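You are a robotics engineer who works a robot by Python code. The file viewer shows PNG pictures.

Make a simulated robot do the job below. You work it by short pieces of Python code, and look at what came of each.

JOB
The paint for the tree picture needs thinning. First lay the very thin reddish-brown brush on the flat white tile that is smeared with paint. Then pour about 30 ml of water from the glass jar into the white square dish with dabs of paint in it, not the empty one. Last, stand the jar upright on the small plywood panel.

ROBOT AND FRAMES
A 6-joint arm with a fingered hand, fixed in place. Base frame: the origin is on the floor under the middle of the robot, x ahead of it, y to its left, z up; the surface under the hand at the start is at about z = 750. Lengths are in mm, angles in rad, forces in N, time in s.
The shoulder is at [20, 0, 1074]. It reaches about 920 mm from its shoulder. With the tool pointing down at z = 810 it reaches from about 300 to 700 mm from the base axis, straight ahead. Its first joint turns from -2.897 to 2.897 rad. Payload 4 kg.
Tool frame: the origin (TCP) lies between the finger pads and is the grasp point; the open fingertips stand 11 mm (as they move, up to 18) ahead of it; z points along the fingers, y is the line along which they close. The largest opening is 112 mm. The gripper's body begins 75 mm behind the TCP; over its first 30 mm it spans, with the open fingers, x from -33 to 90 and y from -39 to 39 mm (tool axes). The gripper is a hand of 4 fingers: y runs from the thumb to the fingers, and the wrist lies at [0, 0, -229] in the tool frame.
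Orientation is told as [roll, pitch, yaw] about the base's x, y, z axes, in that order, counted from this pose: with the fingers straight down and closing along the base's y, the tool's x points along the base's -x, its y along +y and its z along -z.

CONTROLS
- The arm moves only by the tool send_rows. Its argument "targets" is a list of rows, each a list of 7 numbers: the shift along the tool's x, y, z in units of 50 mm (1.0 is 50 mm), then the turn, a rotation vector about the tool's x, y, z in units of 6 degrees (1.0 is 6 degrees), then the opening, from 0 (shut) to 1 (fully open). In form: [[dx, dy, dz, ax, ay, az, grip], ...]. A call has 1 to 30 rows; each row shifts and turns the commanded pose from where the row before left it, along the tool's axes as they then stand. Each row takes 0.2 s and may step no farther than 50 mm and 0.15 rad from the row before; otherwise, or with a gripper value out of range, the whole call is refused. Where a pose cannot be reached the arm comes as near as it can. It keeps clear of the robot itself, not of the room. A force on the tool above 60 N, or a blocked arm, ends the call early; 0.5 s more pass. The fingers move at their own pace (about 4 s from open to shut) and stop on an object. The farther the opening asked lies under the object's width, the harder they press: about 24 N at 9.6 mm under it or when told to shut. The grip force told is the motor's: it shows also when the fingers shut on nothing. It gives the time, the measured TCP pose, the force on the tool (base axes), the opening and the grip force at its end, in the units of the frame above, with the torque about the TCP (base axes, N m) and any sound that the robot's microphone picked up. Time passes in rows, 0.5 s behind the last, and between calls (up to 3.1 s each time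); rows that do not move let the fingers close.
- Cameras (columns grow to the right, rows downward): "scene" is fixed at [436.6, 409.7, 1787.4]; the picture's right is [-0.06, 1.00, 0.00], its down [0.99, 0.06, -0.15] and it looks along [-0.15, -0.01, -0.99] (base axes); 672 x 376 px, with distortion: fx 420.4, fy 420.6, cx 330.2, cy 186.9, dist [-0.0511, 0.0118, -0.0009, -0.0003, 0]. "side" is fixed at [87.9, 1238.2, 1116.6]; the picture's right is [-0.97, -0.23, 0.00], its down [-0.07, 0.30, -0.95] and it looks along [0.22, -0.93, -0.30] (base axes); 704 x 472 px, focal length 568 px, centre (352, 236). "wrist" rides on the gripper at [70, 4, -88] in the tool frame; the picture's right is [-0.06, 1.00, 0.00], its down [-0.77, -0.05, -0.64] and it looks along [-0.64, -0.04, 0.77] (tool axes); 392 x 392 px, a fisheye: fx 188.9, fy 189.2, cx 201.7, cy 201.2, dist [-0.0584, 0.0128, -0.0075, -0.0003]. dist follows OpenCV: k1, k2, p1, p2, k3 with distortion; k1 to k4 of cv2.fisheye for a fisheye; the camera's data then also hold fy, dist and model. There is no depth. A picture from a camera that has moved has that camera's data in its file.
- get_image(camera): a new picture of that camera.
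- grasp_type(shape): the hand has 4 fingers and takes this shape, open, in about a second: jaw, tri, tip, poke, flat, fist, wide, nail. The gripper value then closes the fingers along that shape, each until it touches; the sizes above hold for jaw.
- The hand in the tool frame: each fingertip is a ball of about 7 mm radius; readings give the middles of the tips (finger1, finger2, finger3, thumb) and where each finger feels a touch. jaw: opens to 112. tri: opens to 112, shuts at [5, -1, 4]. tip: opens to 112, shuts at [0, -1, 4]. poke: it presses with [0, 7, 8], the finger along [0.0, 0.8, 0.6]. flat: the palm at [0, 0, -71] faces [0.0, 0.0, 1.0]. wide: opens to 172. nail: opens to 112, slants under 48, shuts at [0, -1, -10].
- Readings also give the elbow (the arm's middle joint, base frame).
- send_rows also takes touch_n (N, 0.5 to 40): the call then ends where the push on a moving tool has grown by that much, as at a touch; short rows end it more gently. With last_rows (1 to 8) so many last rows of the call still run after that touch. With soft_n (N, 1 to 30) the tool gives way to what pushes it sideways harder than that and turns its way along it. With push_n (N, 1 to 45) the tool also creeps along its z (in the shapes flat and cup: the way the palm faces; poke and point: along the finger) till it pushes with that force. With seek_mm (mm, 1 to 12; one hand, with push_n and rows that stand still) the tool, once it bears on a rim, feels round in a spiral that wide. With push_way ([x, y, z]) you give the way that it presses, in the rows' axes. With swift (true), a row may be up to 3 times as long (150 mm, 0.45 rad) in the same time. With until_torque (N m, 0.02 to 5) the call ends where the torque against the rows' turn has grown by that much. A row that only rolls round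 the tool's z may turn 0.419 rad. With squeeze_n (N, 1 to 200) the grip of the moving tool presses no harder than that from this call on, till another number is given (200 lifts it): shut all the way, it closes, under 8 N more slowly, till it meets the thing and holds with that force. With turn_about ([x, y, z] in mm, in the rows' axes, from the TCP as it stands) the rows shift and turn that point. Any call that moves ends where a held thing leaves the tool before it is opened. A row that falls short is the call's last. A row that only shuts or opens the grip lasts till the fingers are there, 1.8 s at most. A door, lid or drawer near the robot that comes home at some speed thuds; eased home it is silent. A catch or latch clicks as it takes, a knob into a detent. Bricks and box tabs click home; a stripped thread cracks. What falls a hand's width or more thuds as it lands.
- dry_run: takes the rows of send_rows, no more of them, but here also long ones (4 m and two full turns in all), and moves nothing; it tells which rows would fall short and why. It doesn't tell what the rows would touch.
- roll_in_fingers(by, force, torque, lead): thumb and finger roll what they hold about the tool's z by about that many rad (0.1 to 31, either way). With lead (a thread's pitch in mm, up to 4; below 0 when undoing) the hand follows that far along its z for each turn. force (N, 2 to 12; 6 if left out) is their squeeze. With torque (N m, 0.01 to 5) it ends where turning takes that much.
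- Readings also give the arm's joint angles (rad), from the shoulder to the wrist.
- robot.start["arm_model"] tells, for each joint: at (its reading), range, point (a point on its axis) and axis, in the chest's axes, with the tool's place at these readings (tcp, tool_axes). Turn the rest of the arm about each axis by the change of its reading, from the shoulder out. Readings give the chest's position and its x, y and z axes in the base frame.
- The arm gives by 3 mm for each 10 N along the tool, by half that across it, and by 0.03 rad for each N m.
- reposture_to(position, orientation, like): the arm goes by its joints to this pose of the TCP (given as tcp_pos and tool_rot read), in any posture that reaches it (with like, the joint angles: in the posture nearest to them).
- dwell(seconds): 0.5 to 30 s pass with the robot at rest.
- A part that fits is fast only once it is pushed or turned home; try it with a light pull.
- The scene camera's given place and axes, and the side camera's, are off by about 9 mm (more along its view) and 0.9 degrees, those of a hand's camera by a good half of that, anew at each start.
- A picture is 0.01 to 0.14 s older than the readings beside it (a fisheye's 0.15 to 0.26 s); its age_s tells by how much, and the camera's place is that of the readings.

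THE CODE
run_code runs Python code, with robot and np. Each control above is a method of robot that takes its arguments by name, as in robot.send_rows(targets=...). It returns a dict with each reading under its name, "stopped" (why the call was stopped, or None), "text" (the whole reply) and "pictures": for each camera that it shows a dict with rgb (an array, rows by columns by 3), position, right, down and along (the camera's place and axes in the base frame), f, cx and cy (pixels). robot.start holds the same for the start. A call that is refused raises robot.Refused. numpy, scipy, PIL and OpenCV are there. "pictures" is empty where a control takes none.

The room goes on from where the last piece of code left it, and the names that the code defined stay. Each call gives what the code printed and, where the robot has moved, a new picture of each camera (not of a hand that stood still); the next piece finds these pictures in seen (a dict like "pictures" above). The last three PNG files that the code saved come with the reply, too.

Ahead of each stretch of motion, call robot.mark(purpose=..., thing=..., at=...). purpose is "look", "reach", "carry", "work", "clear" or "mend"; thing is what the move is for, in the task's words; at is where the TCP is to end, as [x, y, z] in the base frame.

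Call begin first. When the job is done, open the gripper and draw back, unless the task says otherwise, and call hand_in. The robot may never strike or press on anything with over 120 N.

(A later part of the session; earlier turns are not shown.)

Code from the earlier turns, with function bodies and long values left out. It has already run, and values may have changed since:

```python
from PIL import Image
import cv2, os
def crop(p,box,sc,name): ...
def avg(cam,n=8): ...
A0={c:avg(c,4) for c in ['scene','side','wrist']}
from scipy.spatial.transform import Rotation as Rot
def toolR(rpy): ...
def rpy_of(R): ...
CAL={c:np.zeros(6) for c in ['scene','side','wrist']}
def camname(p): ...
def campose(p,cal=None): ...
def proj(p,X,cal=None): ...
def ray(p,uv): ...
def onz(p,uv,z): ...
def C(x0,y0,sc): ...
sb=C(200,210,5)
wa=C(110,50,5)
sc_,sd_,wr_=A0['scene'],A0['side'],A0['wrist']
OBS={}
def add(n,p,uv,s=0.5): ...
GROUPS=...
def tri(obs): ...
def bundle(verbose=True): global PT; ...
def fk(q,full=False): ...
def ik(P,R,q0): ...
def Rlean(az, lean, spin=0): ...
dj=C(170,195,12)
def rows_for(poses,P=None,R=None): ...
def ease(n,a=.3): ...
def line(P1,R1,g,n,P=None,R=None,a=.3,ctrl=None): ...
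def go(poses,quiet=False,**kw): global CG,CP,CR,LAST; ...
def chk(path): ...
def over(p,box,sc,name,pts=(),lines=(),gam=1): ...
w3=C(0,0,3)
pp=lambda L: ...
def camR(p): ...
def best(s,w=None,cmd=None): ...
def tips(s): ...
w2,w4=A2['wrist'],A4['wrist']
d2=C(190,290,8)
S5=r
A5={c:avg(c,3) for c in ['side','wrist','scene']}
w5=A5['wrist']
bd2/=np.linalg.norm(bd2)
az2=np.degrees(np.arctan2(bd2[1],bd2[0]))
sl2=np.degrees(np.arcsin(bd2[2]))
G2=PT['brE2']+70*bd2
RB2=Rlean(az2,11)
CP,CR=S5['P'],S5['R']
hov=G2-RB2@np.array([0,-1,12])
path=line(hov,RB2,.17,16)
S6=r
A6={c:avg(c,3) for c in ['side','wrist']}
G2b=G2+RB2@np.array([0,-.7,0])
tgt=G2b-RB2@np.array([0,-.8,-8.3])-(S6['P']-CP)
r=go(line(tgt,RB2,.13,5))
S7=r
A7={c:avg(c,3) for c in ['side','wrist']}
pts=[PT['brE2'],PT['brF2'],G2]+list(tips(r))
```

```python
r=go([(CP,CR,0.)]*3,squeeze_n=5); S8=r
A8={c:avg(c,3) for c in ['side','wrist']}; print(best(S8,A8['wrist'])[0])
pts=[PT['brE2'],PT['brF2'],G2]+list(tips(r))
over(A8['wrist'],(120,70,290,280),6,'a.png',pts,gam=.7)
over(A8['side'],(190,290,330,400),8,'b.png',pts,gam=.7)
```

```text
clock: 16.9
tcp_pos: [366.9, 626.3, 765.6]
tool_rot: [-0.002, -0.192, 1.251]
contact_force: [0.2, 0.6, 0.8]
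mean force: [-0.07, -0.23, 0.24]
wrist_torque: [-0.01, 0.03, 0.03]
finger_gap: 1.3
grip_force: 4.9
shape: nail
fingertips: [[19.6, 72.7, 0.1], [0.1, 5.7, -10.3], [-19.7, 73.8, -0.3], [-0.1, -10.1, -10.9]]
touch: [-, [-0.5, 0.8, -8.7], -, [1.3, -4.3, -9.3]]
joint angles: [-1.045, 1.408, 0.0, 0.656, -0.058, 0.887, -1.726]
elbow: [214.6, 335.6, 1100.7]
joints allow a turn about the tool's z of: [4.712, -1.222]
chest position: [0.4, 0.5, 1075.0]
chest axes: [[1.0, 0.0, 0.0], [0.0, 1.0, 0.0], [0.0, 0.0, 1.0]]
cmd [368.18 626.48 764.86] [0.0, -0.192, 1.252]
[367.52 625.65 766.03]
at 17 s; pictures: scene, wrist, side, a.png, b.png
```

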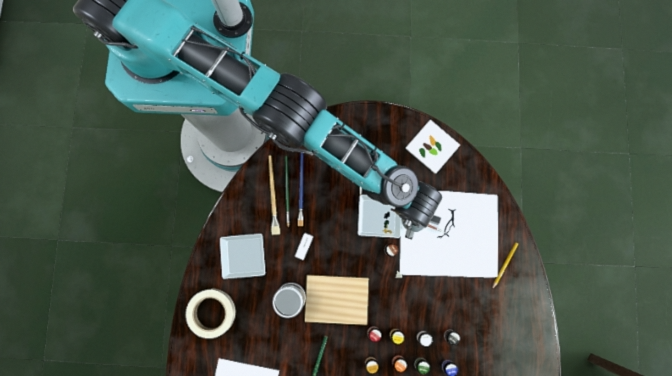

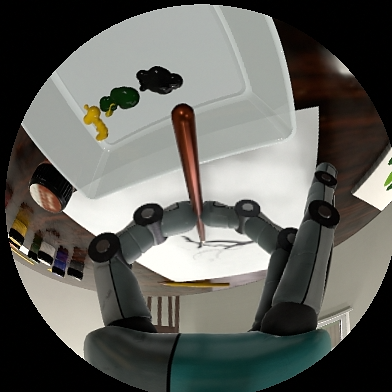

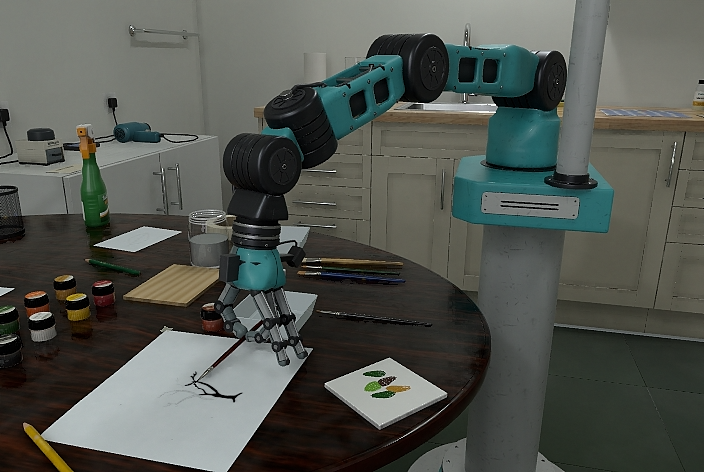

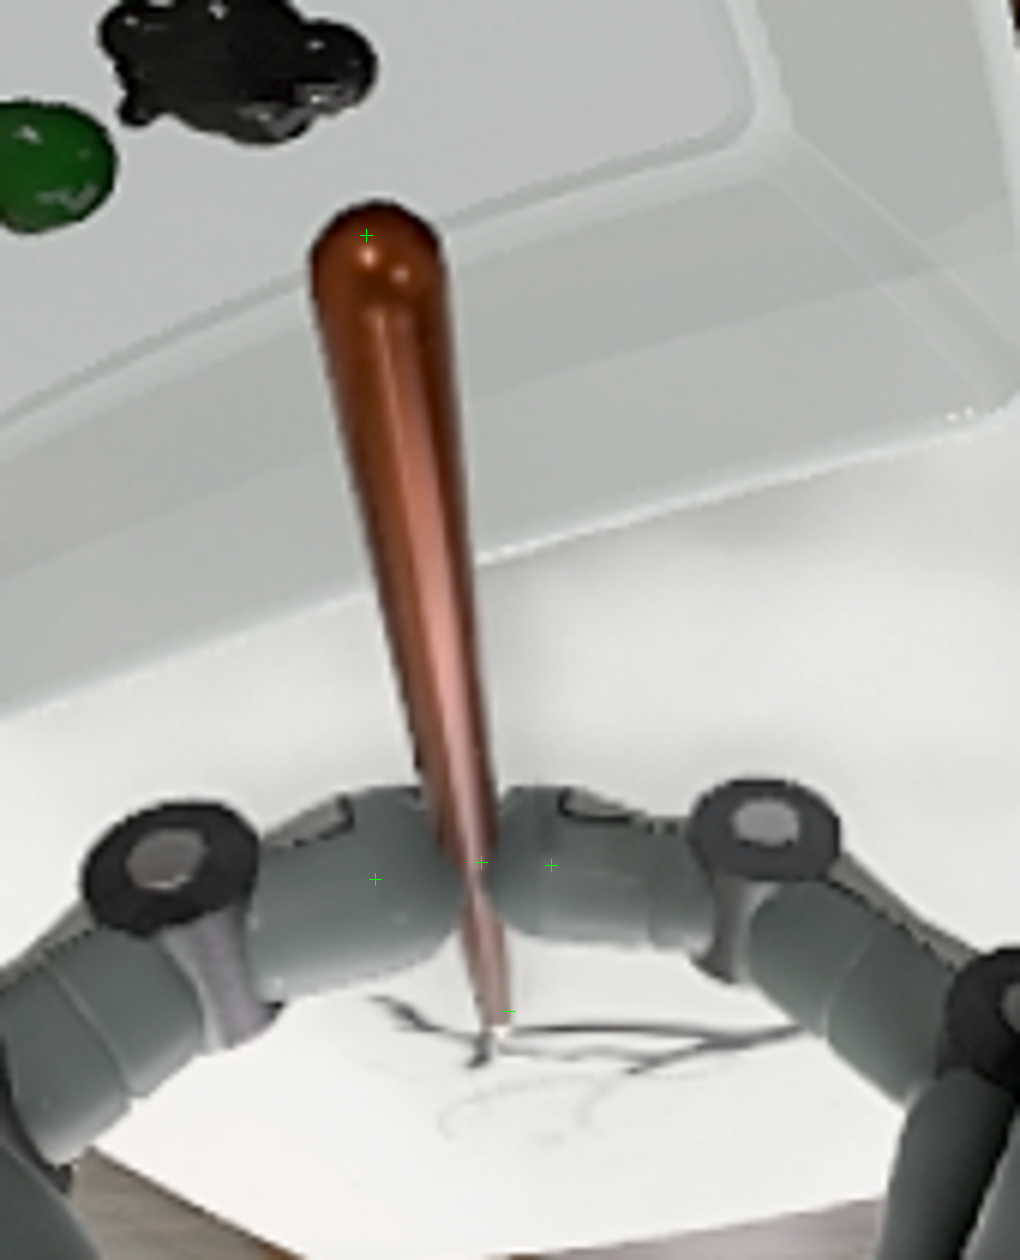

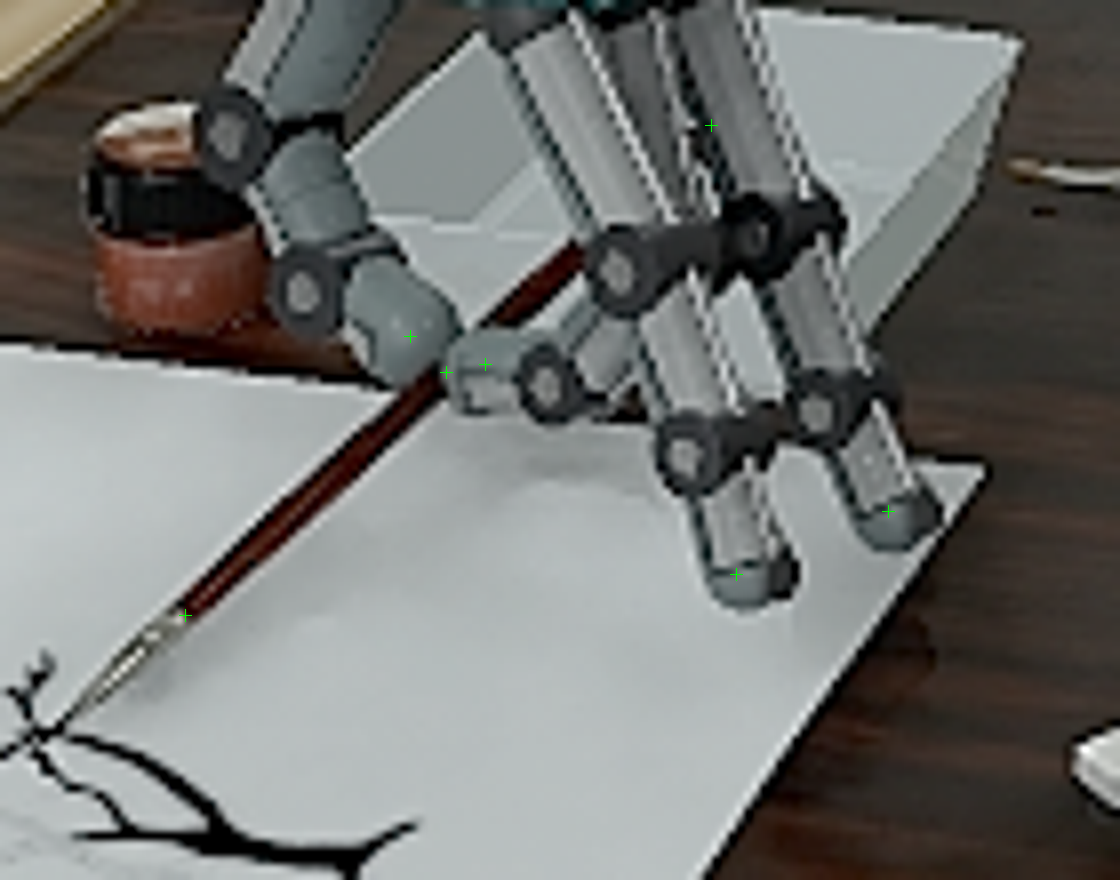

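```python
robot.mark(purpose='carry',thing='very thin reddish-brown brush',at=(CP+[0,0,22]).tolist())
r=go(line(CP+[0,0,22],CR,0.,5)); S9=r
A9={c:avg(c,3) for c in ['side','wrist']}; print(best(S9,A9['wrist'])[0])
pts=[PT['brE2']+[0,0,22],PT['brF2']+[0,0,22],G2+[0,0,22]]+list(tips(r))
over(A9['wrist'],(120,50,290,280),5,'a.png',pts,gam=.7)
over(A9['side'],(190,280,330,400),8,'b.png',pts,gam=.7)
```

```text
clock: 18.3
tcp_pos: [368.5, 624.5, 786.7]
tool_rot: [-0.002, -0.194, 1.251]
contact_force: [0.4, 1.1, -0.5]
wrist_torque: [-0.02, -0.02, -0.01]
finger_gap: 1.2
grip_force: 4.8
shape: nail
fingertips: [[18.9, 71.8, 0.2], [0.1, 5.7, -10.3], [-19.1, 71.4, 0.7], [-0.1, -10.1, -10.9]]
touch: [-, [0.9, 1.4, -10.2], -, [0.6, -3.6, -9.6]]
joint angles: [-1.044, 1.368, 0.0, 0.677, -0.061, 0.906, -1.726]
elbow: [217.2, 334.6, 1114.9]
joints allow a turn about the tool's z of: [4.712, -1.222]
chest position: [0.4, 0.5, 1075.0]
chest axes: [[1.0, 0.0, 0.0], [0.0, 1.0, 0.0], [0.0, 0.0, 1.0]]
cmd [368.18 626.48 786.86] [0.0, -0.192, 1.252]
[368.24 625.42 787.29]
at 18 s; pictures: scene, wrist, side, a.png, b.png
```

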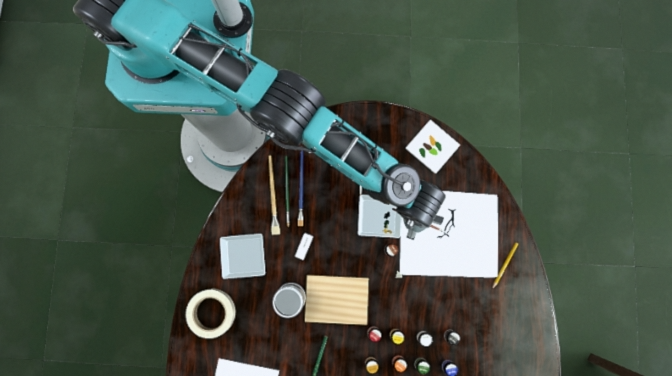

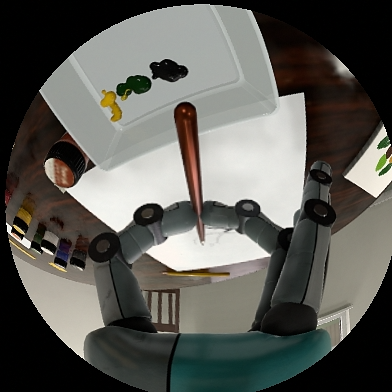

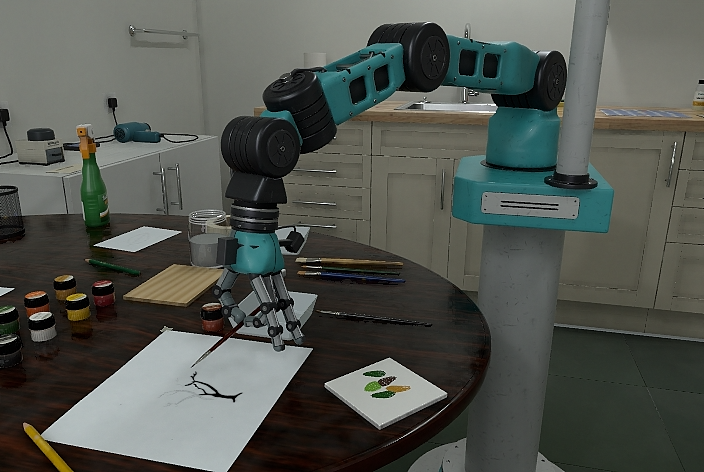

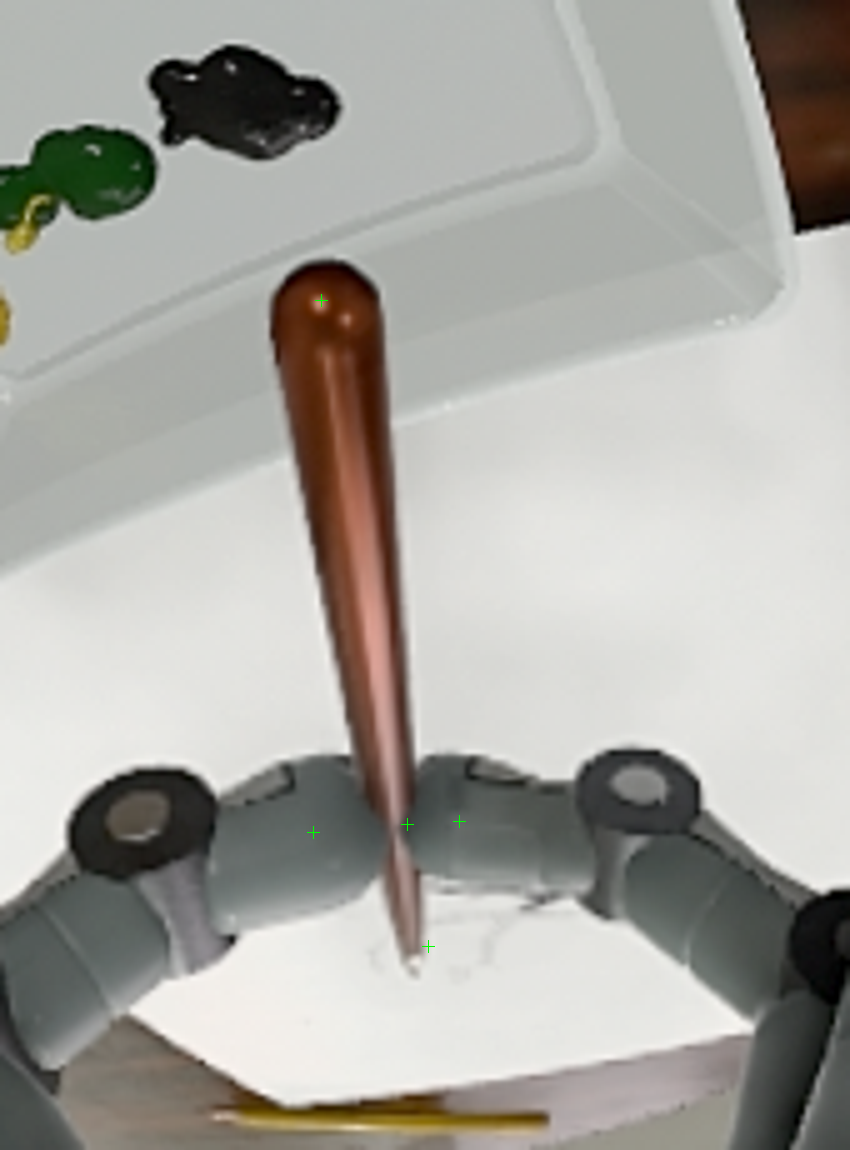

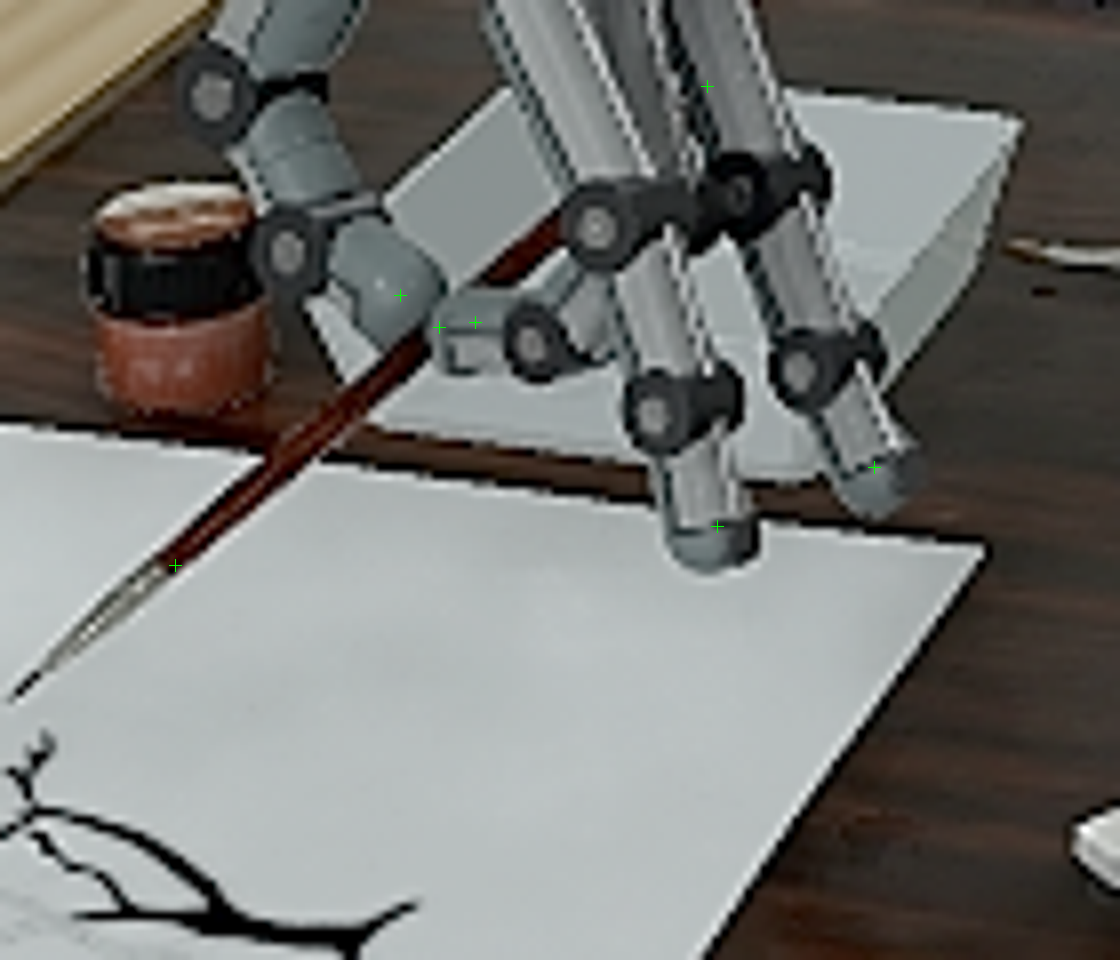

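```python
def ortho(p,x0,x1,y0,y1,z,sc=5,gam=.6):
    xs=np.arange(x0,x1,1/sc); ys=np.arange(y0,y1,1/sc)
    X,Y=np.meshgrid(xs,ys,indexing='ij'); uv=proj(p,np.c_[X.ravel(),Y.ravel(),np.full(X.size,z)]).reshape(X.shape+(2,))-.5
    im=cv2.remap(p['rgb'],uv[...,0].astype('f4'),uv[...,1].astype('f4'),cv2.INTER_CUBIC)
    return (255*(im/255.)**gam).astype(np.uint8)
tc=np.mean([PT[n] for n in GROUPS['tile']],0); print(tc,[PT[n] for n in GROUPS['tile']])
a=ortho(A0['scene'],60,280,570,790,750.3,4); b=ortho(A0['side'],60,280,570,790,750.3,4)
Image.fromarray(np.hstack([a,b])).save('a.png')
```

```text
[178.32 669.3  754.91] [array([107.95, 662.31, 754.91]), array([170.97, 739.69, 755.03]), array([248.55, 676.54, 754.74]), array([185.82, 598.66, 754.94])]
at 18 s; pictures: a.png
```

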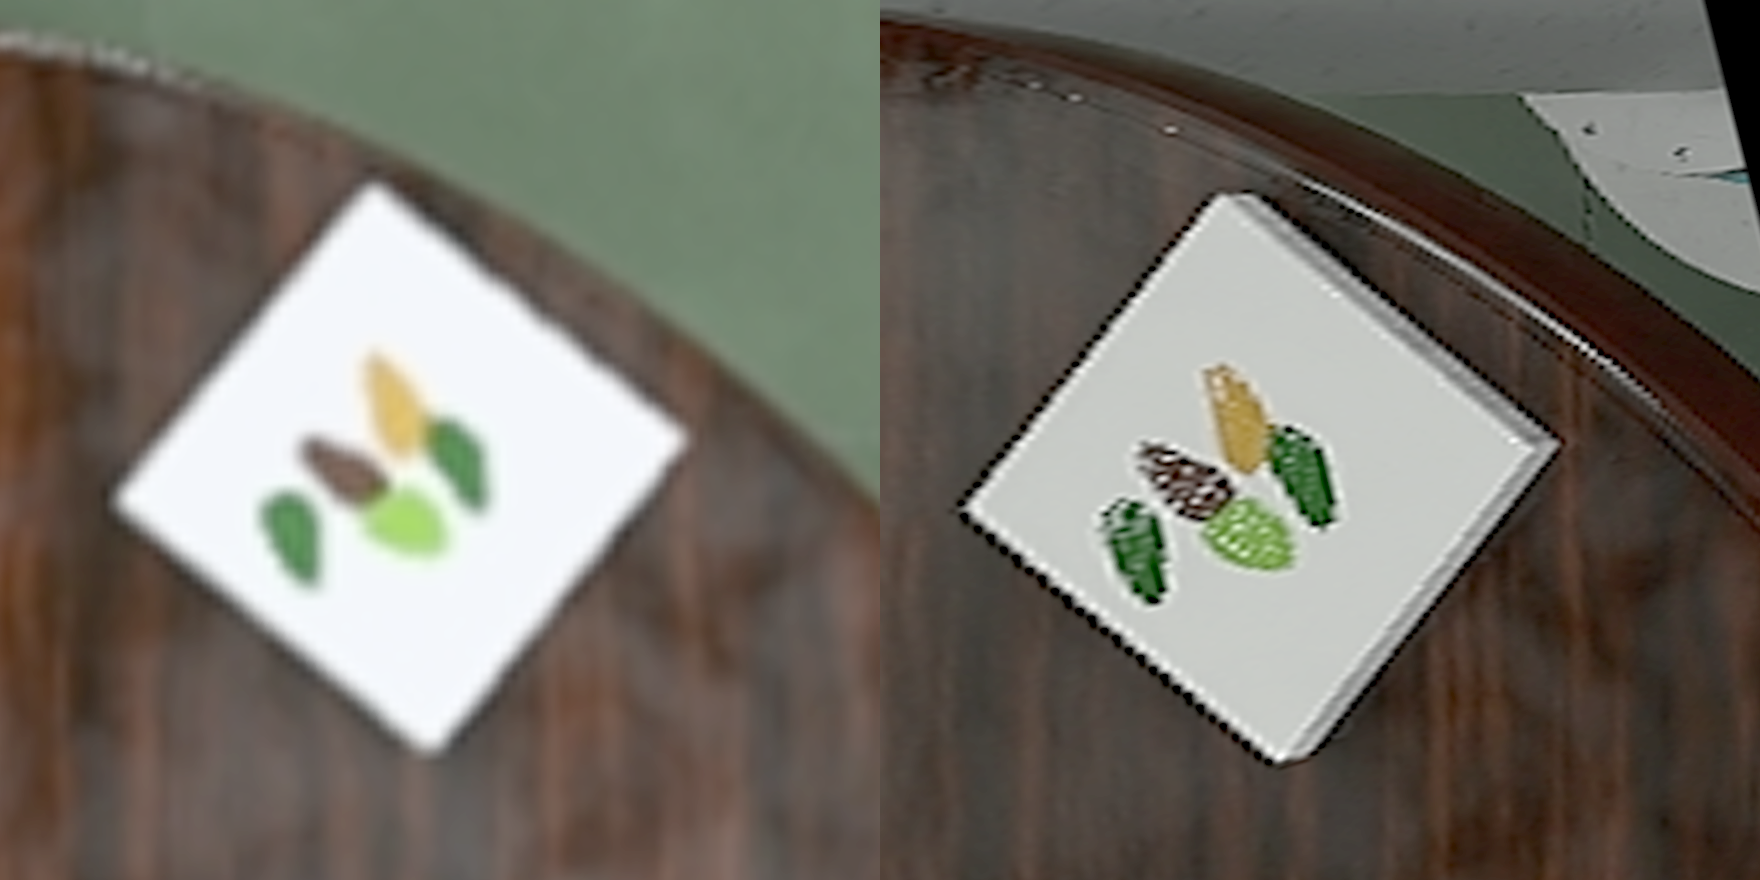

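```python
dg=PT['tileR']-PT['tileL']; dg[2]=0; dg/=np.linalg.norm(dg); azT=np.degrees(np.arctan2(dg[1],dg[0]))
RT=Rot.from_rotvec(dg*np.radians(10)).as_matrix()@Rlean(azT+1,25)
gb=np.array([0.3,-1.5,-9.3])
print([ (RT@(np.array(f)-gb))[2].round(1) for f in S9['fingertips']])
placeP=tc-7*dg+[2,0,8.5]-RT@gb
hov=placeP+[0,0,12]
path=line(hov,RT,0.,15,ctrl=[CP+[-30,0,25],hov+[0,0,45]]); print(chk(path)); print(robot.dry_run(targets=rows_for(path))['text'])
robot.mark(purpose='carry',thing='very thin reddish-brown brush',at=placeP.tolist())
r=go(path); S10=r
A10={c:avg(c,3) for c in ['side','wrist','scene']}; print(best(S10,A10['wrist'])[0])
bt=RB2.T@bd2
pp=lambda L,s: s['P']+s['R']@(gb+bt*(L-68))
pts=[pp(0,r),pp(131,r),pp(168,r),tc]+[PT[n] for n in GROUPS['tile']]+list(tips(r))
over(A10['wrist'],(60,60,340,300),4,'a.png',pts)
over(A10['side'],(310,310,460,440),8,'b.png',pts,gam=.7)
```

```text
[np.float64(-3.5), np.float64(2.2), np.float64(11.9), np.float64(0.1)]
(15, np.float64(25.54560349042975), np.float64(0.04883792885939522))
every row is in reach
fingertips at the last pose, as now bent (base frame): [[108.0, 640.0, 772.0], [174.0, 661.0, 777.0], [107.0, 675.0, 787.0], [190.0, 663.0, 775.0]]
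clock: 21.6
tcp_pos: [177.6, 665.7, 766.9]
tool_rot: [0.188, -0.435, 1.61]
contact_force: [-0.1, -0.5, 0.0]
wrist_torque: [0.01, -0.01, -0.01]
finger_gap: 1.2
grip_force: 4.4
shape: nail
fingertips: [[18.9, 71.8, 0.2], [0.1, 5.7, -10.3], [-19.1, 71.4, 0.7], [-0.1, -10.1, -10.9]]
touch: [-, [1.4, 1.1, -9.0], -, [1.9, -4.4, -9.3]]
joint angles: [-1.182, 1.243, 0.0, 1.157, -0.379, 0.393, -1.834]
elbow: [164.8, 349.4, 1164.2]
joints allow a turn about the tool's z of: [4.712, -1.047]
chest position: [0.4, 0.5, 1075.0]
chest axes: [[1.0, 0.0, 0.0], [0.0, 1.0, 0.0], [0.0, 0.0, 1.0]]
cmd [177.65 666.18 767.5 ] [0.192, -0.432, 1.612]
[177.35 665.77 767.37]
at 22 s; pictures: scene, wrist, side, a.png, b.png
```

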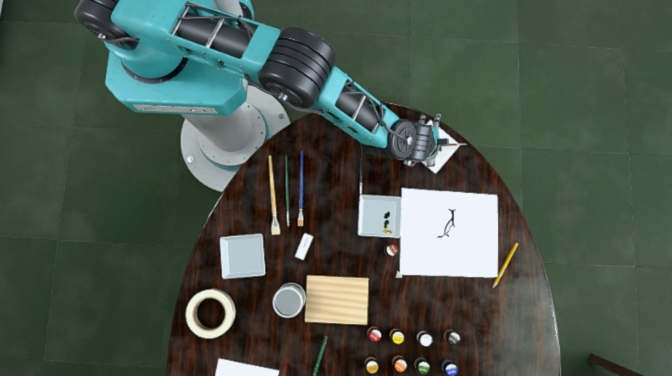

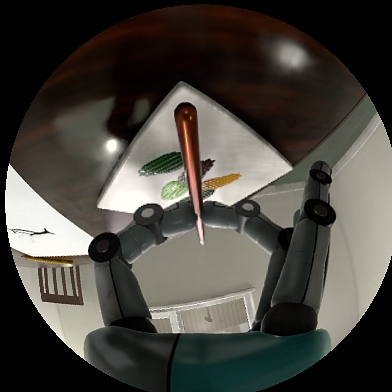

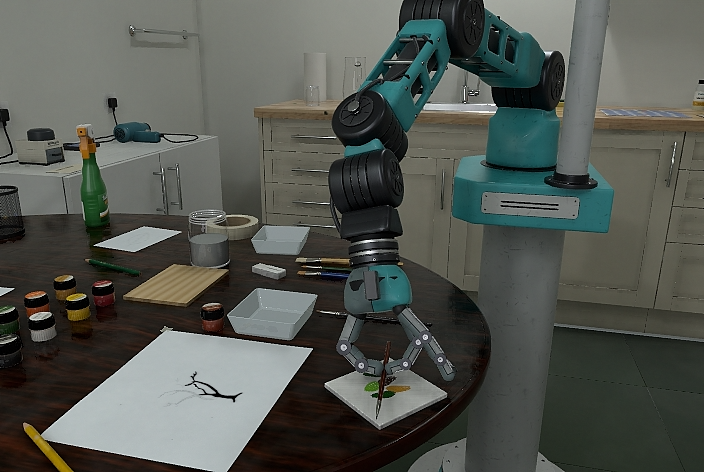

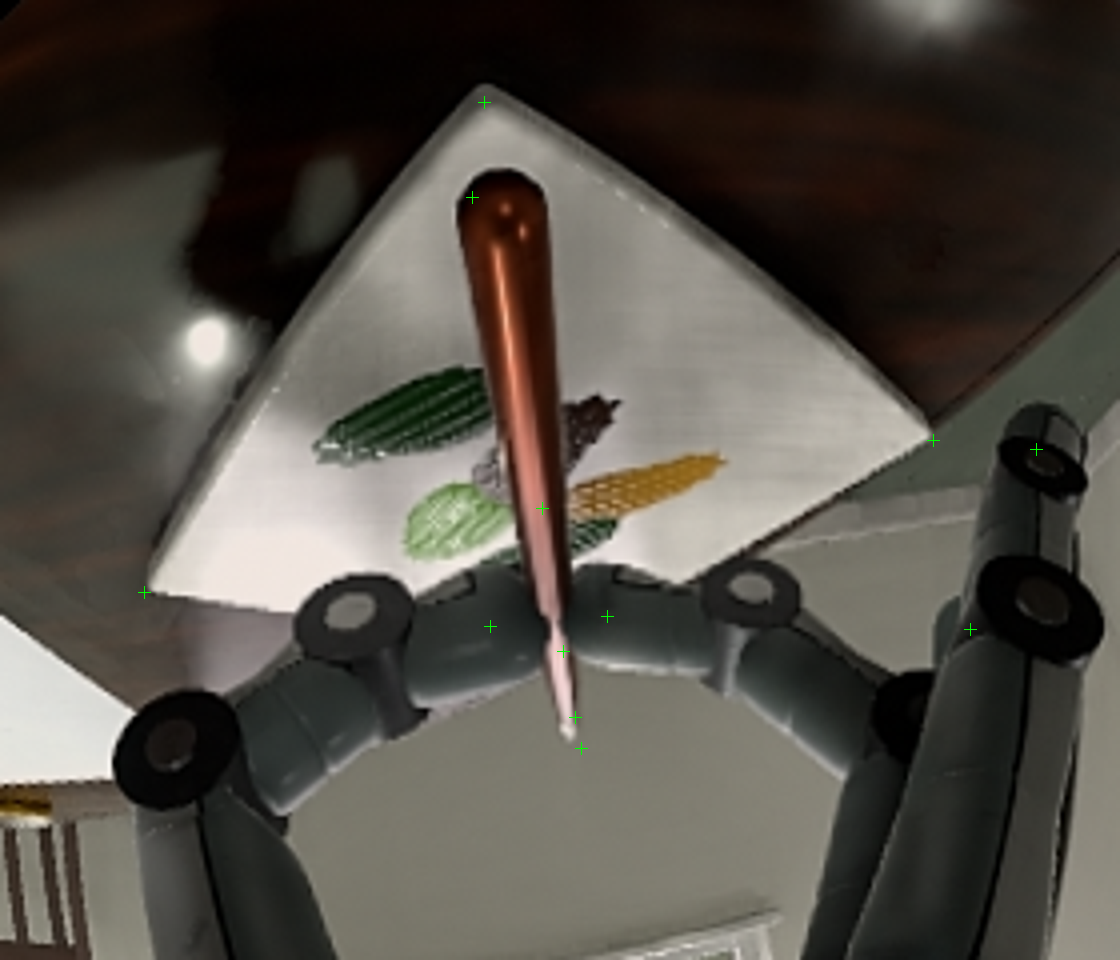

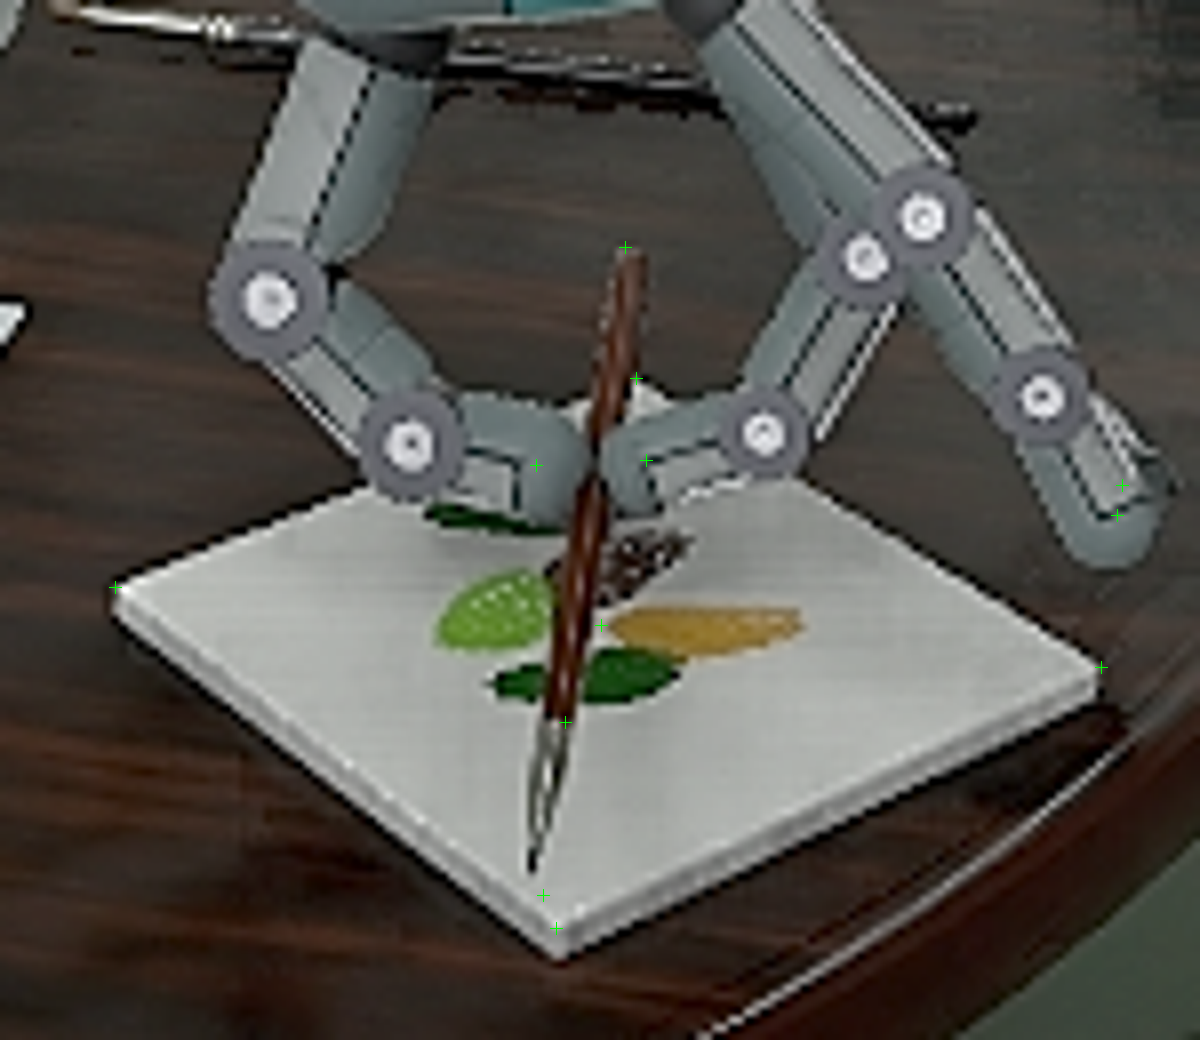

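```python
RT2=Rot.from_rotvec(dg*np.radians(8.5)).as_matrix()@Rlean(azT+2,25)
placeP=tc-7*dg+[1.5,0,7.0]-RT2@gb
r=go(line(placeP,RT2,0.,7,a=.35),touch_n=1.5); S11=r
A11={c:avg(c,3) for c in ['side','wrist']}; print(best(S11,A11['wrist'])[0], tips(r), pp(68,r))
pts=[pp(0,r),pp(131,r),pp(168,r),tc]+list(tips(r))
over(A11['wrist'],(60,60,340,300),4,'a.png',pts)
over(A11['side'],(310,320,470,440),8,'b.png',pts,gam=.7)
```

```text
STOPPED stopped in row 7: the force on the tool changed by as much as was asked; the commanded pose now lies on the row's line, as far along as the tool got
clock: 23.6
tcp_pos: [179.0, 665.3, 755.4]
tool_rot: [0.164, -0.435, 1.638]
contact_force: [-0.4, -0.1, 0.6]
wrist_torque: [-0.03, -0.02, 0.01]
finger_gap: 1.2
grip_force: 5.0
shape: nail
fingertips: [[18.9, 71.8, 0.2], [0.1, 5.7, -10.3], [-19.1, 71.4, 0.7], [-0.5, -8.9, -11.0]]
touch: [-, [0.4, 0.9, -9.2], -, [0.7, -4.6, -7.4]]
joint angles: [-1.187, 1.262, 0.0, 1.148, -0.361, 0.38, -1.862]
elbow: [164.5, 353.1, 1157.5]
joints allow a turn about the tool's z of: [4.887, -1.047]
chest position: [0.4, 0.5, 1075.0]
chest axes: [[1.0, 0.0, 0.0], [0.0, 1.0, 0.0], [0.0, 0.0, 1.0]]
stopped in row 7: the force on the tool changed by as much as was asked; the commanded pose now lies on the row's line, as far along as the tool got
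cmd [179.  665.3 755.4] [0.164, -0.435, 1.638]
[178.62 666.   756.25] [[109.38 639.31 758.72]
 [175.   660.98 766.27]
 [107.37 673.95 774.23]
 [189.41 663.2  764.99]] [181.88 662.17 764.22]
at 24 s; pictures: scene, wrist, side, a.png, b.png
```

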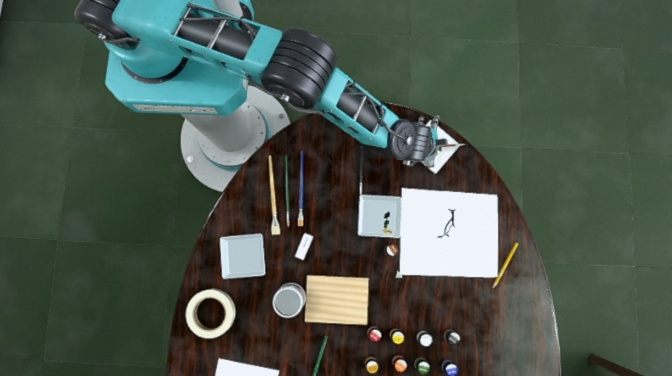

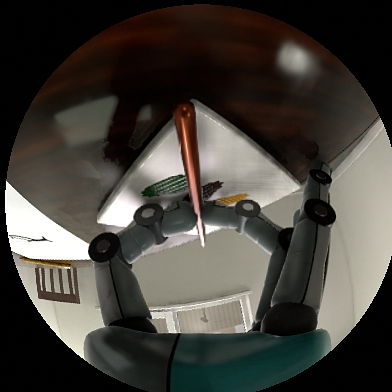

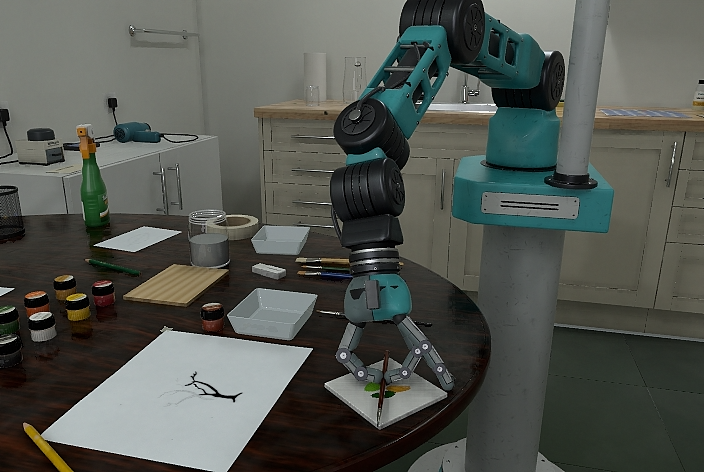

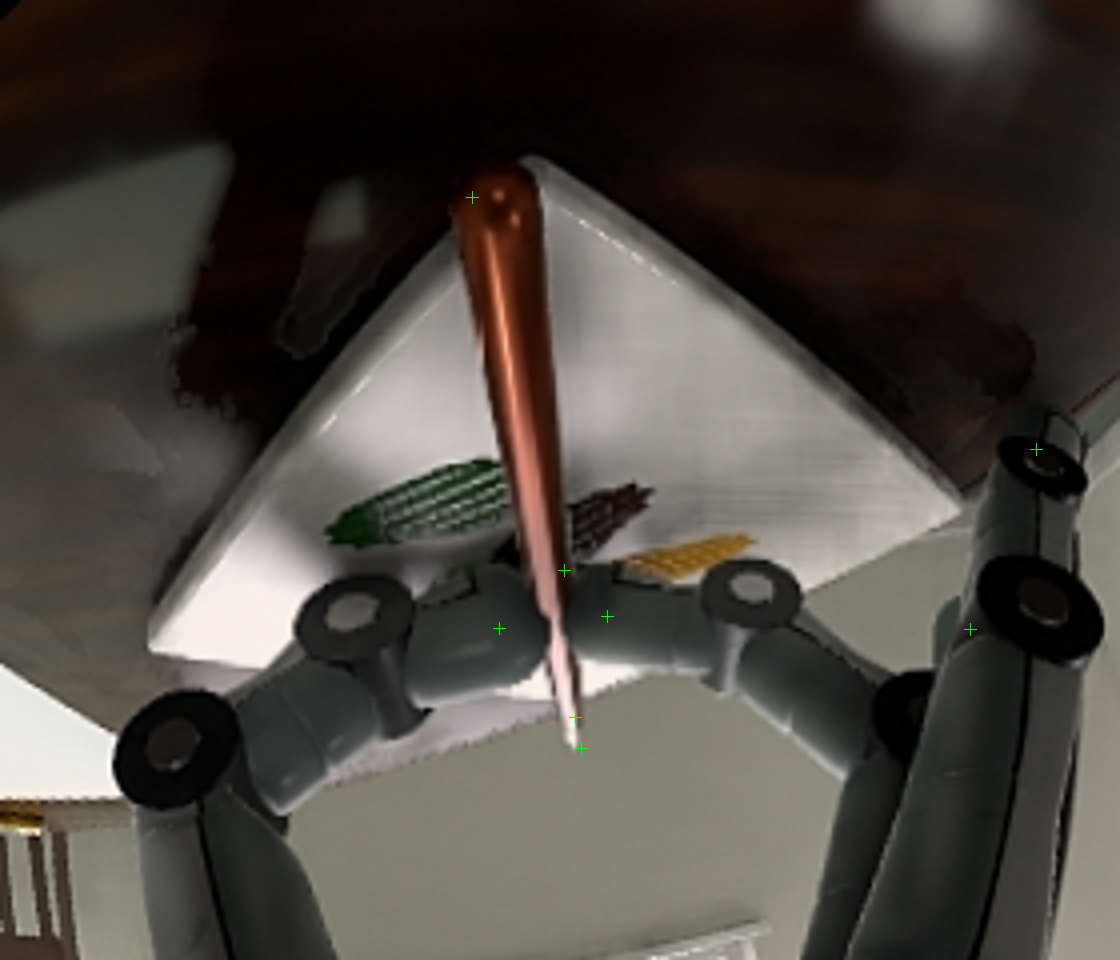

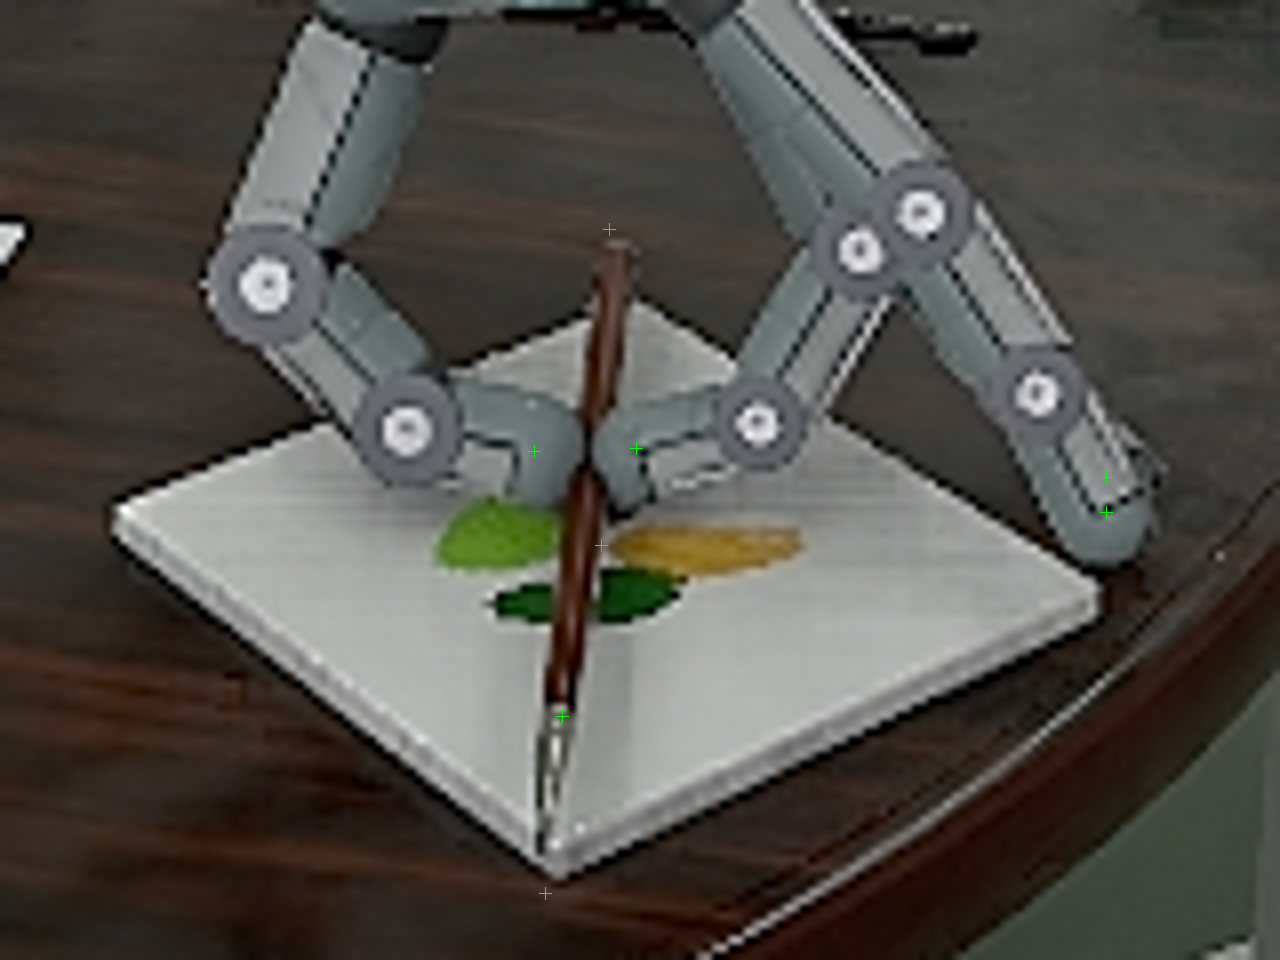

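```python
CP,CR=S11['P'],S11['R']
robot.mark(purpose='clear',thing='very thin reddish-brown brush',at=CP.tolist())
r=go([(CP,CR,.085)]*4); S12=r
A12={c:avg(c,3) for c in ['side','wrist']}; print(best(S12,A12['wrist'])[0], tips(r))
over(A12['wrist'],(60,60,340,300),4,'a.png')
over(A12['side'],(310,320,470,440),8,'b.png',gam=.7)
```

```text
clock: 25.3
tcp_pos: [177.2, 666.2, 756.8]
tool_rot: [0.164, -0.435, 1.638]
contact_force: [0.4, 0.0, 1.0]
mean force: [-0.09, -0.33, 0.95]
wrist_torque: [-0.03, -0.05, -0.01]
finger_gap: 11.0
grip_force: 0.0
shape: nail
fingertips: [[19.3, 74.5, -1.4], [0.0, 11.1, -11.2], [-19.0, 72.0, 0.3], [0.0, -15.2, -11.8]]
touch: [-, -, -, [4.8, -15.9, -3.4]]
joint angles: [-1.189, 1.26, 0.0, 1.152, -0.36, 0.379, -1.862]
elbow: [159.8, 354.5, 1158.1]
joints allow a turn about the tool's z of: [4.887, -1.047]
chest position: [0.4, 0.5, 1075.0]
chest axes: [[1.0, 0.0, 0.0], [0.0, 1.0, 0.0], [0.0, 0.0, 1.0]]
cmd [178.62 666.   756.25] [0.164, -0.435, 1.638]
[176.8  665.94 757.01] [[105.24 637.89 761.15]
 [168.06 659.93 768.68]
 [105.04 673.58 775.38]
 [193.94 663.23 765.33]]
at 25 s; pictures: scene, wrist, side, a.png, b.png
```

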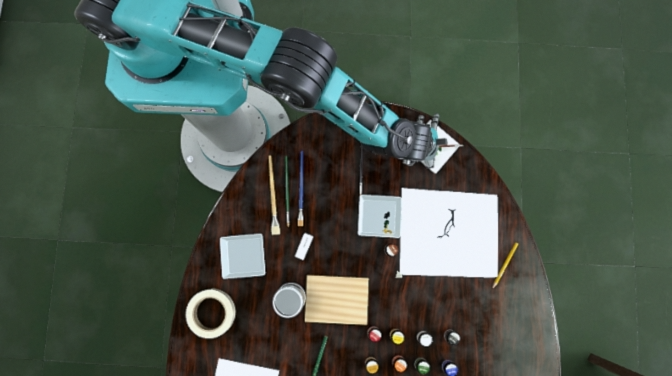

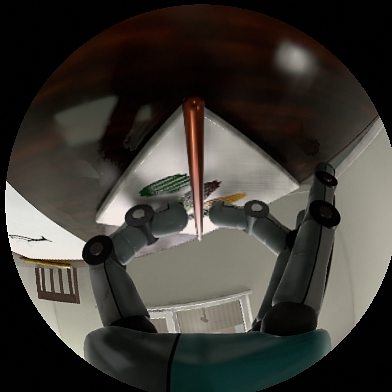

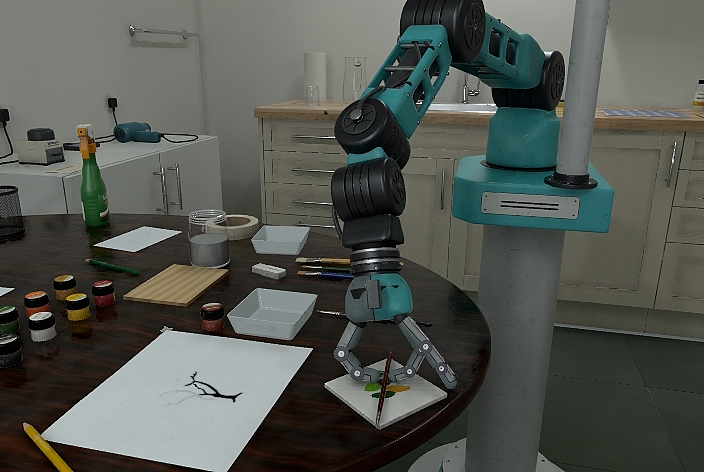

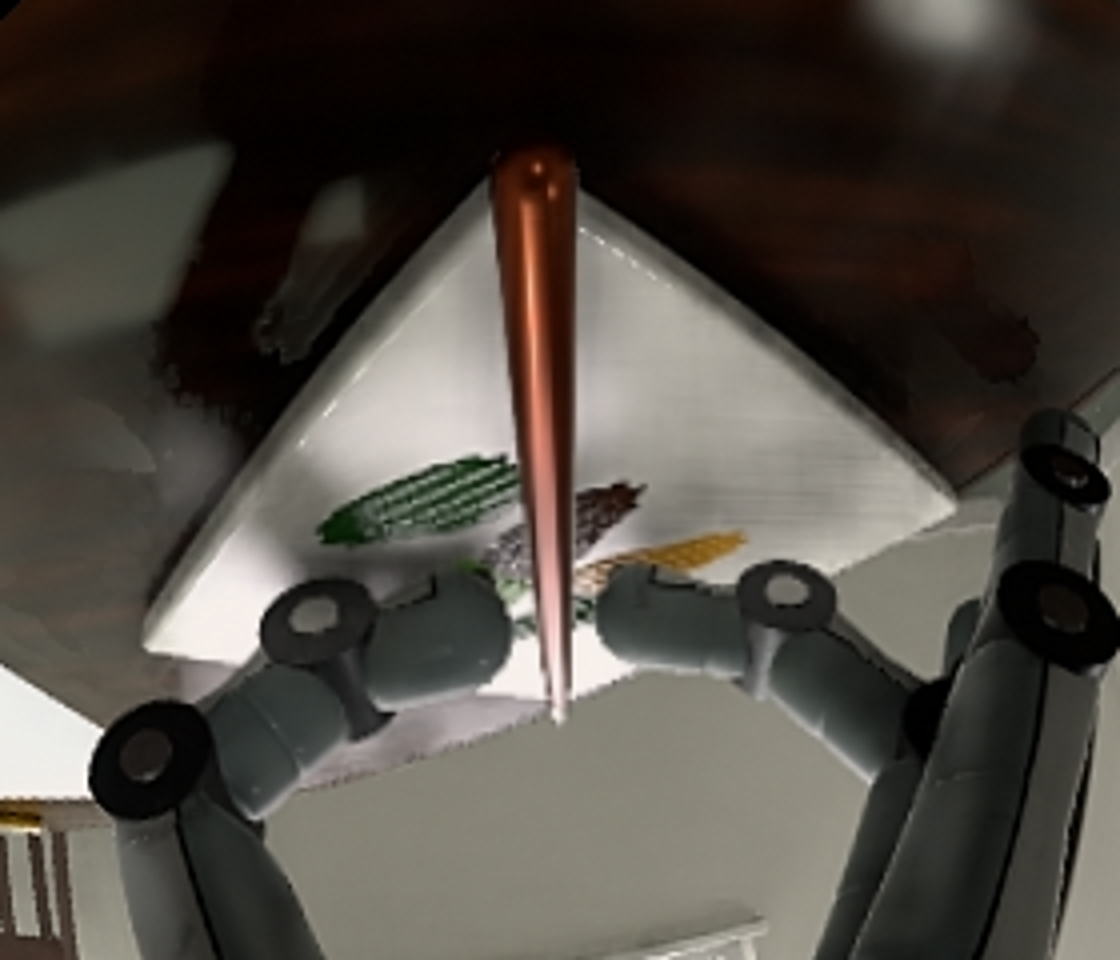

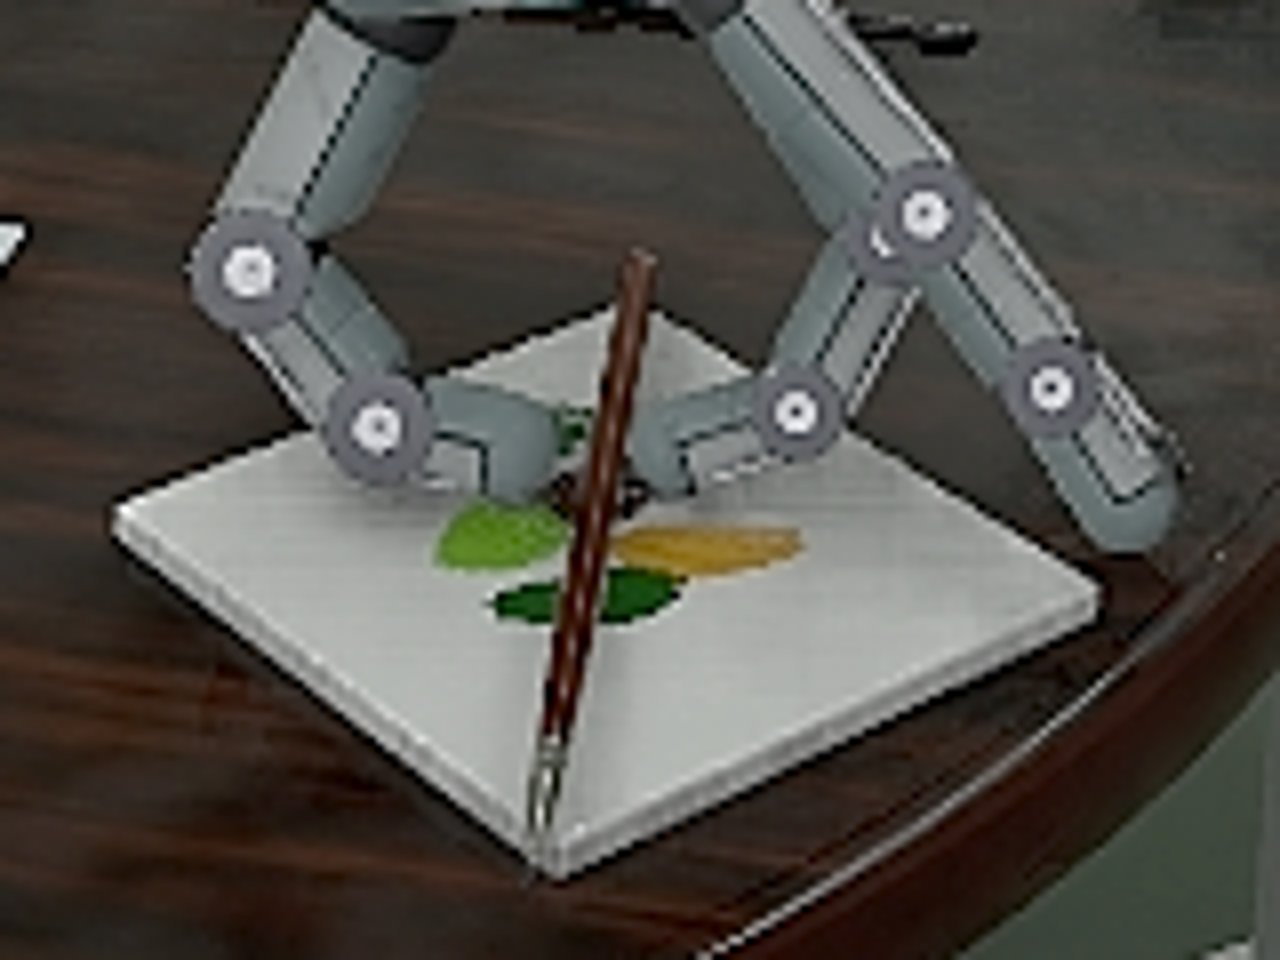

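```python
def circ(c,r,ax=(0,0,1),n=73):
    ax=np.array(ax,float); ax/=np.linalg.norm(ax); u=np.cross(ax,[1,0,0] if abs(ax[0])<.9 else [0,1,0]); u/=np.linalg.norm(u); v=np.cross(ax,u)
    t=np.linspace(0,2*np.pi,n)[:,None]; return np.array(c)+r*(np.cos(t)*u+np.sin(t)*v)
B={c:avg(c,8) for c in ['side','scene']}
top=tri([(sc_,sb(441,463)),(sd_,dj(452,237)),(wr_,wa(485,950))]); print(top)
jx,jy=top[:2]
L=[circ([jx,jy,top[2]],34),circ([jx,jy,798],34.5),circ([jx,jy,751],37)]
over(B['side'],(180,200,240,275),16,'a.png',lines=L,gam=.7)
over(B['scene'],(262,272,317,327),18,'b.png',lines=L)
over(A0['wrist'],(182,198,232,258),16,'c.png',lines=L)
```

```text
[569.7  328.96 840.96]
at 25 s; pictures: a.png, b.png, c.png
```

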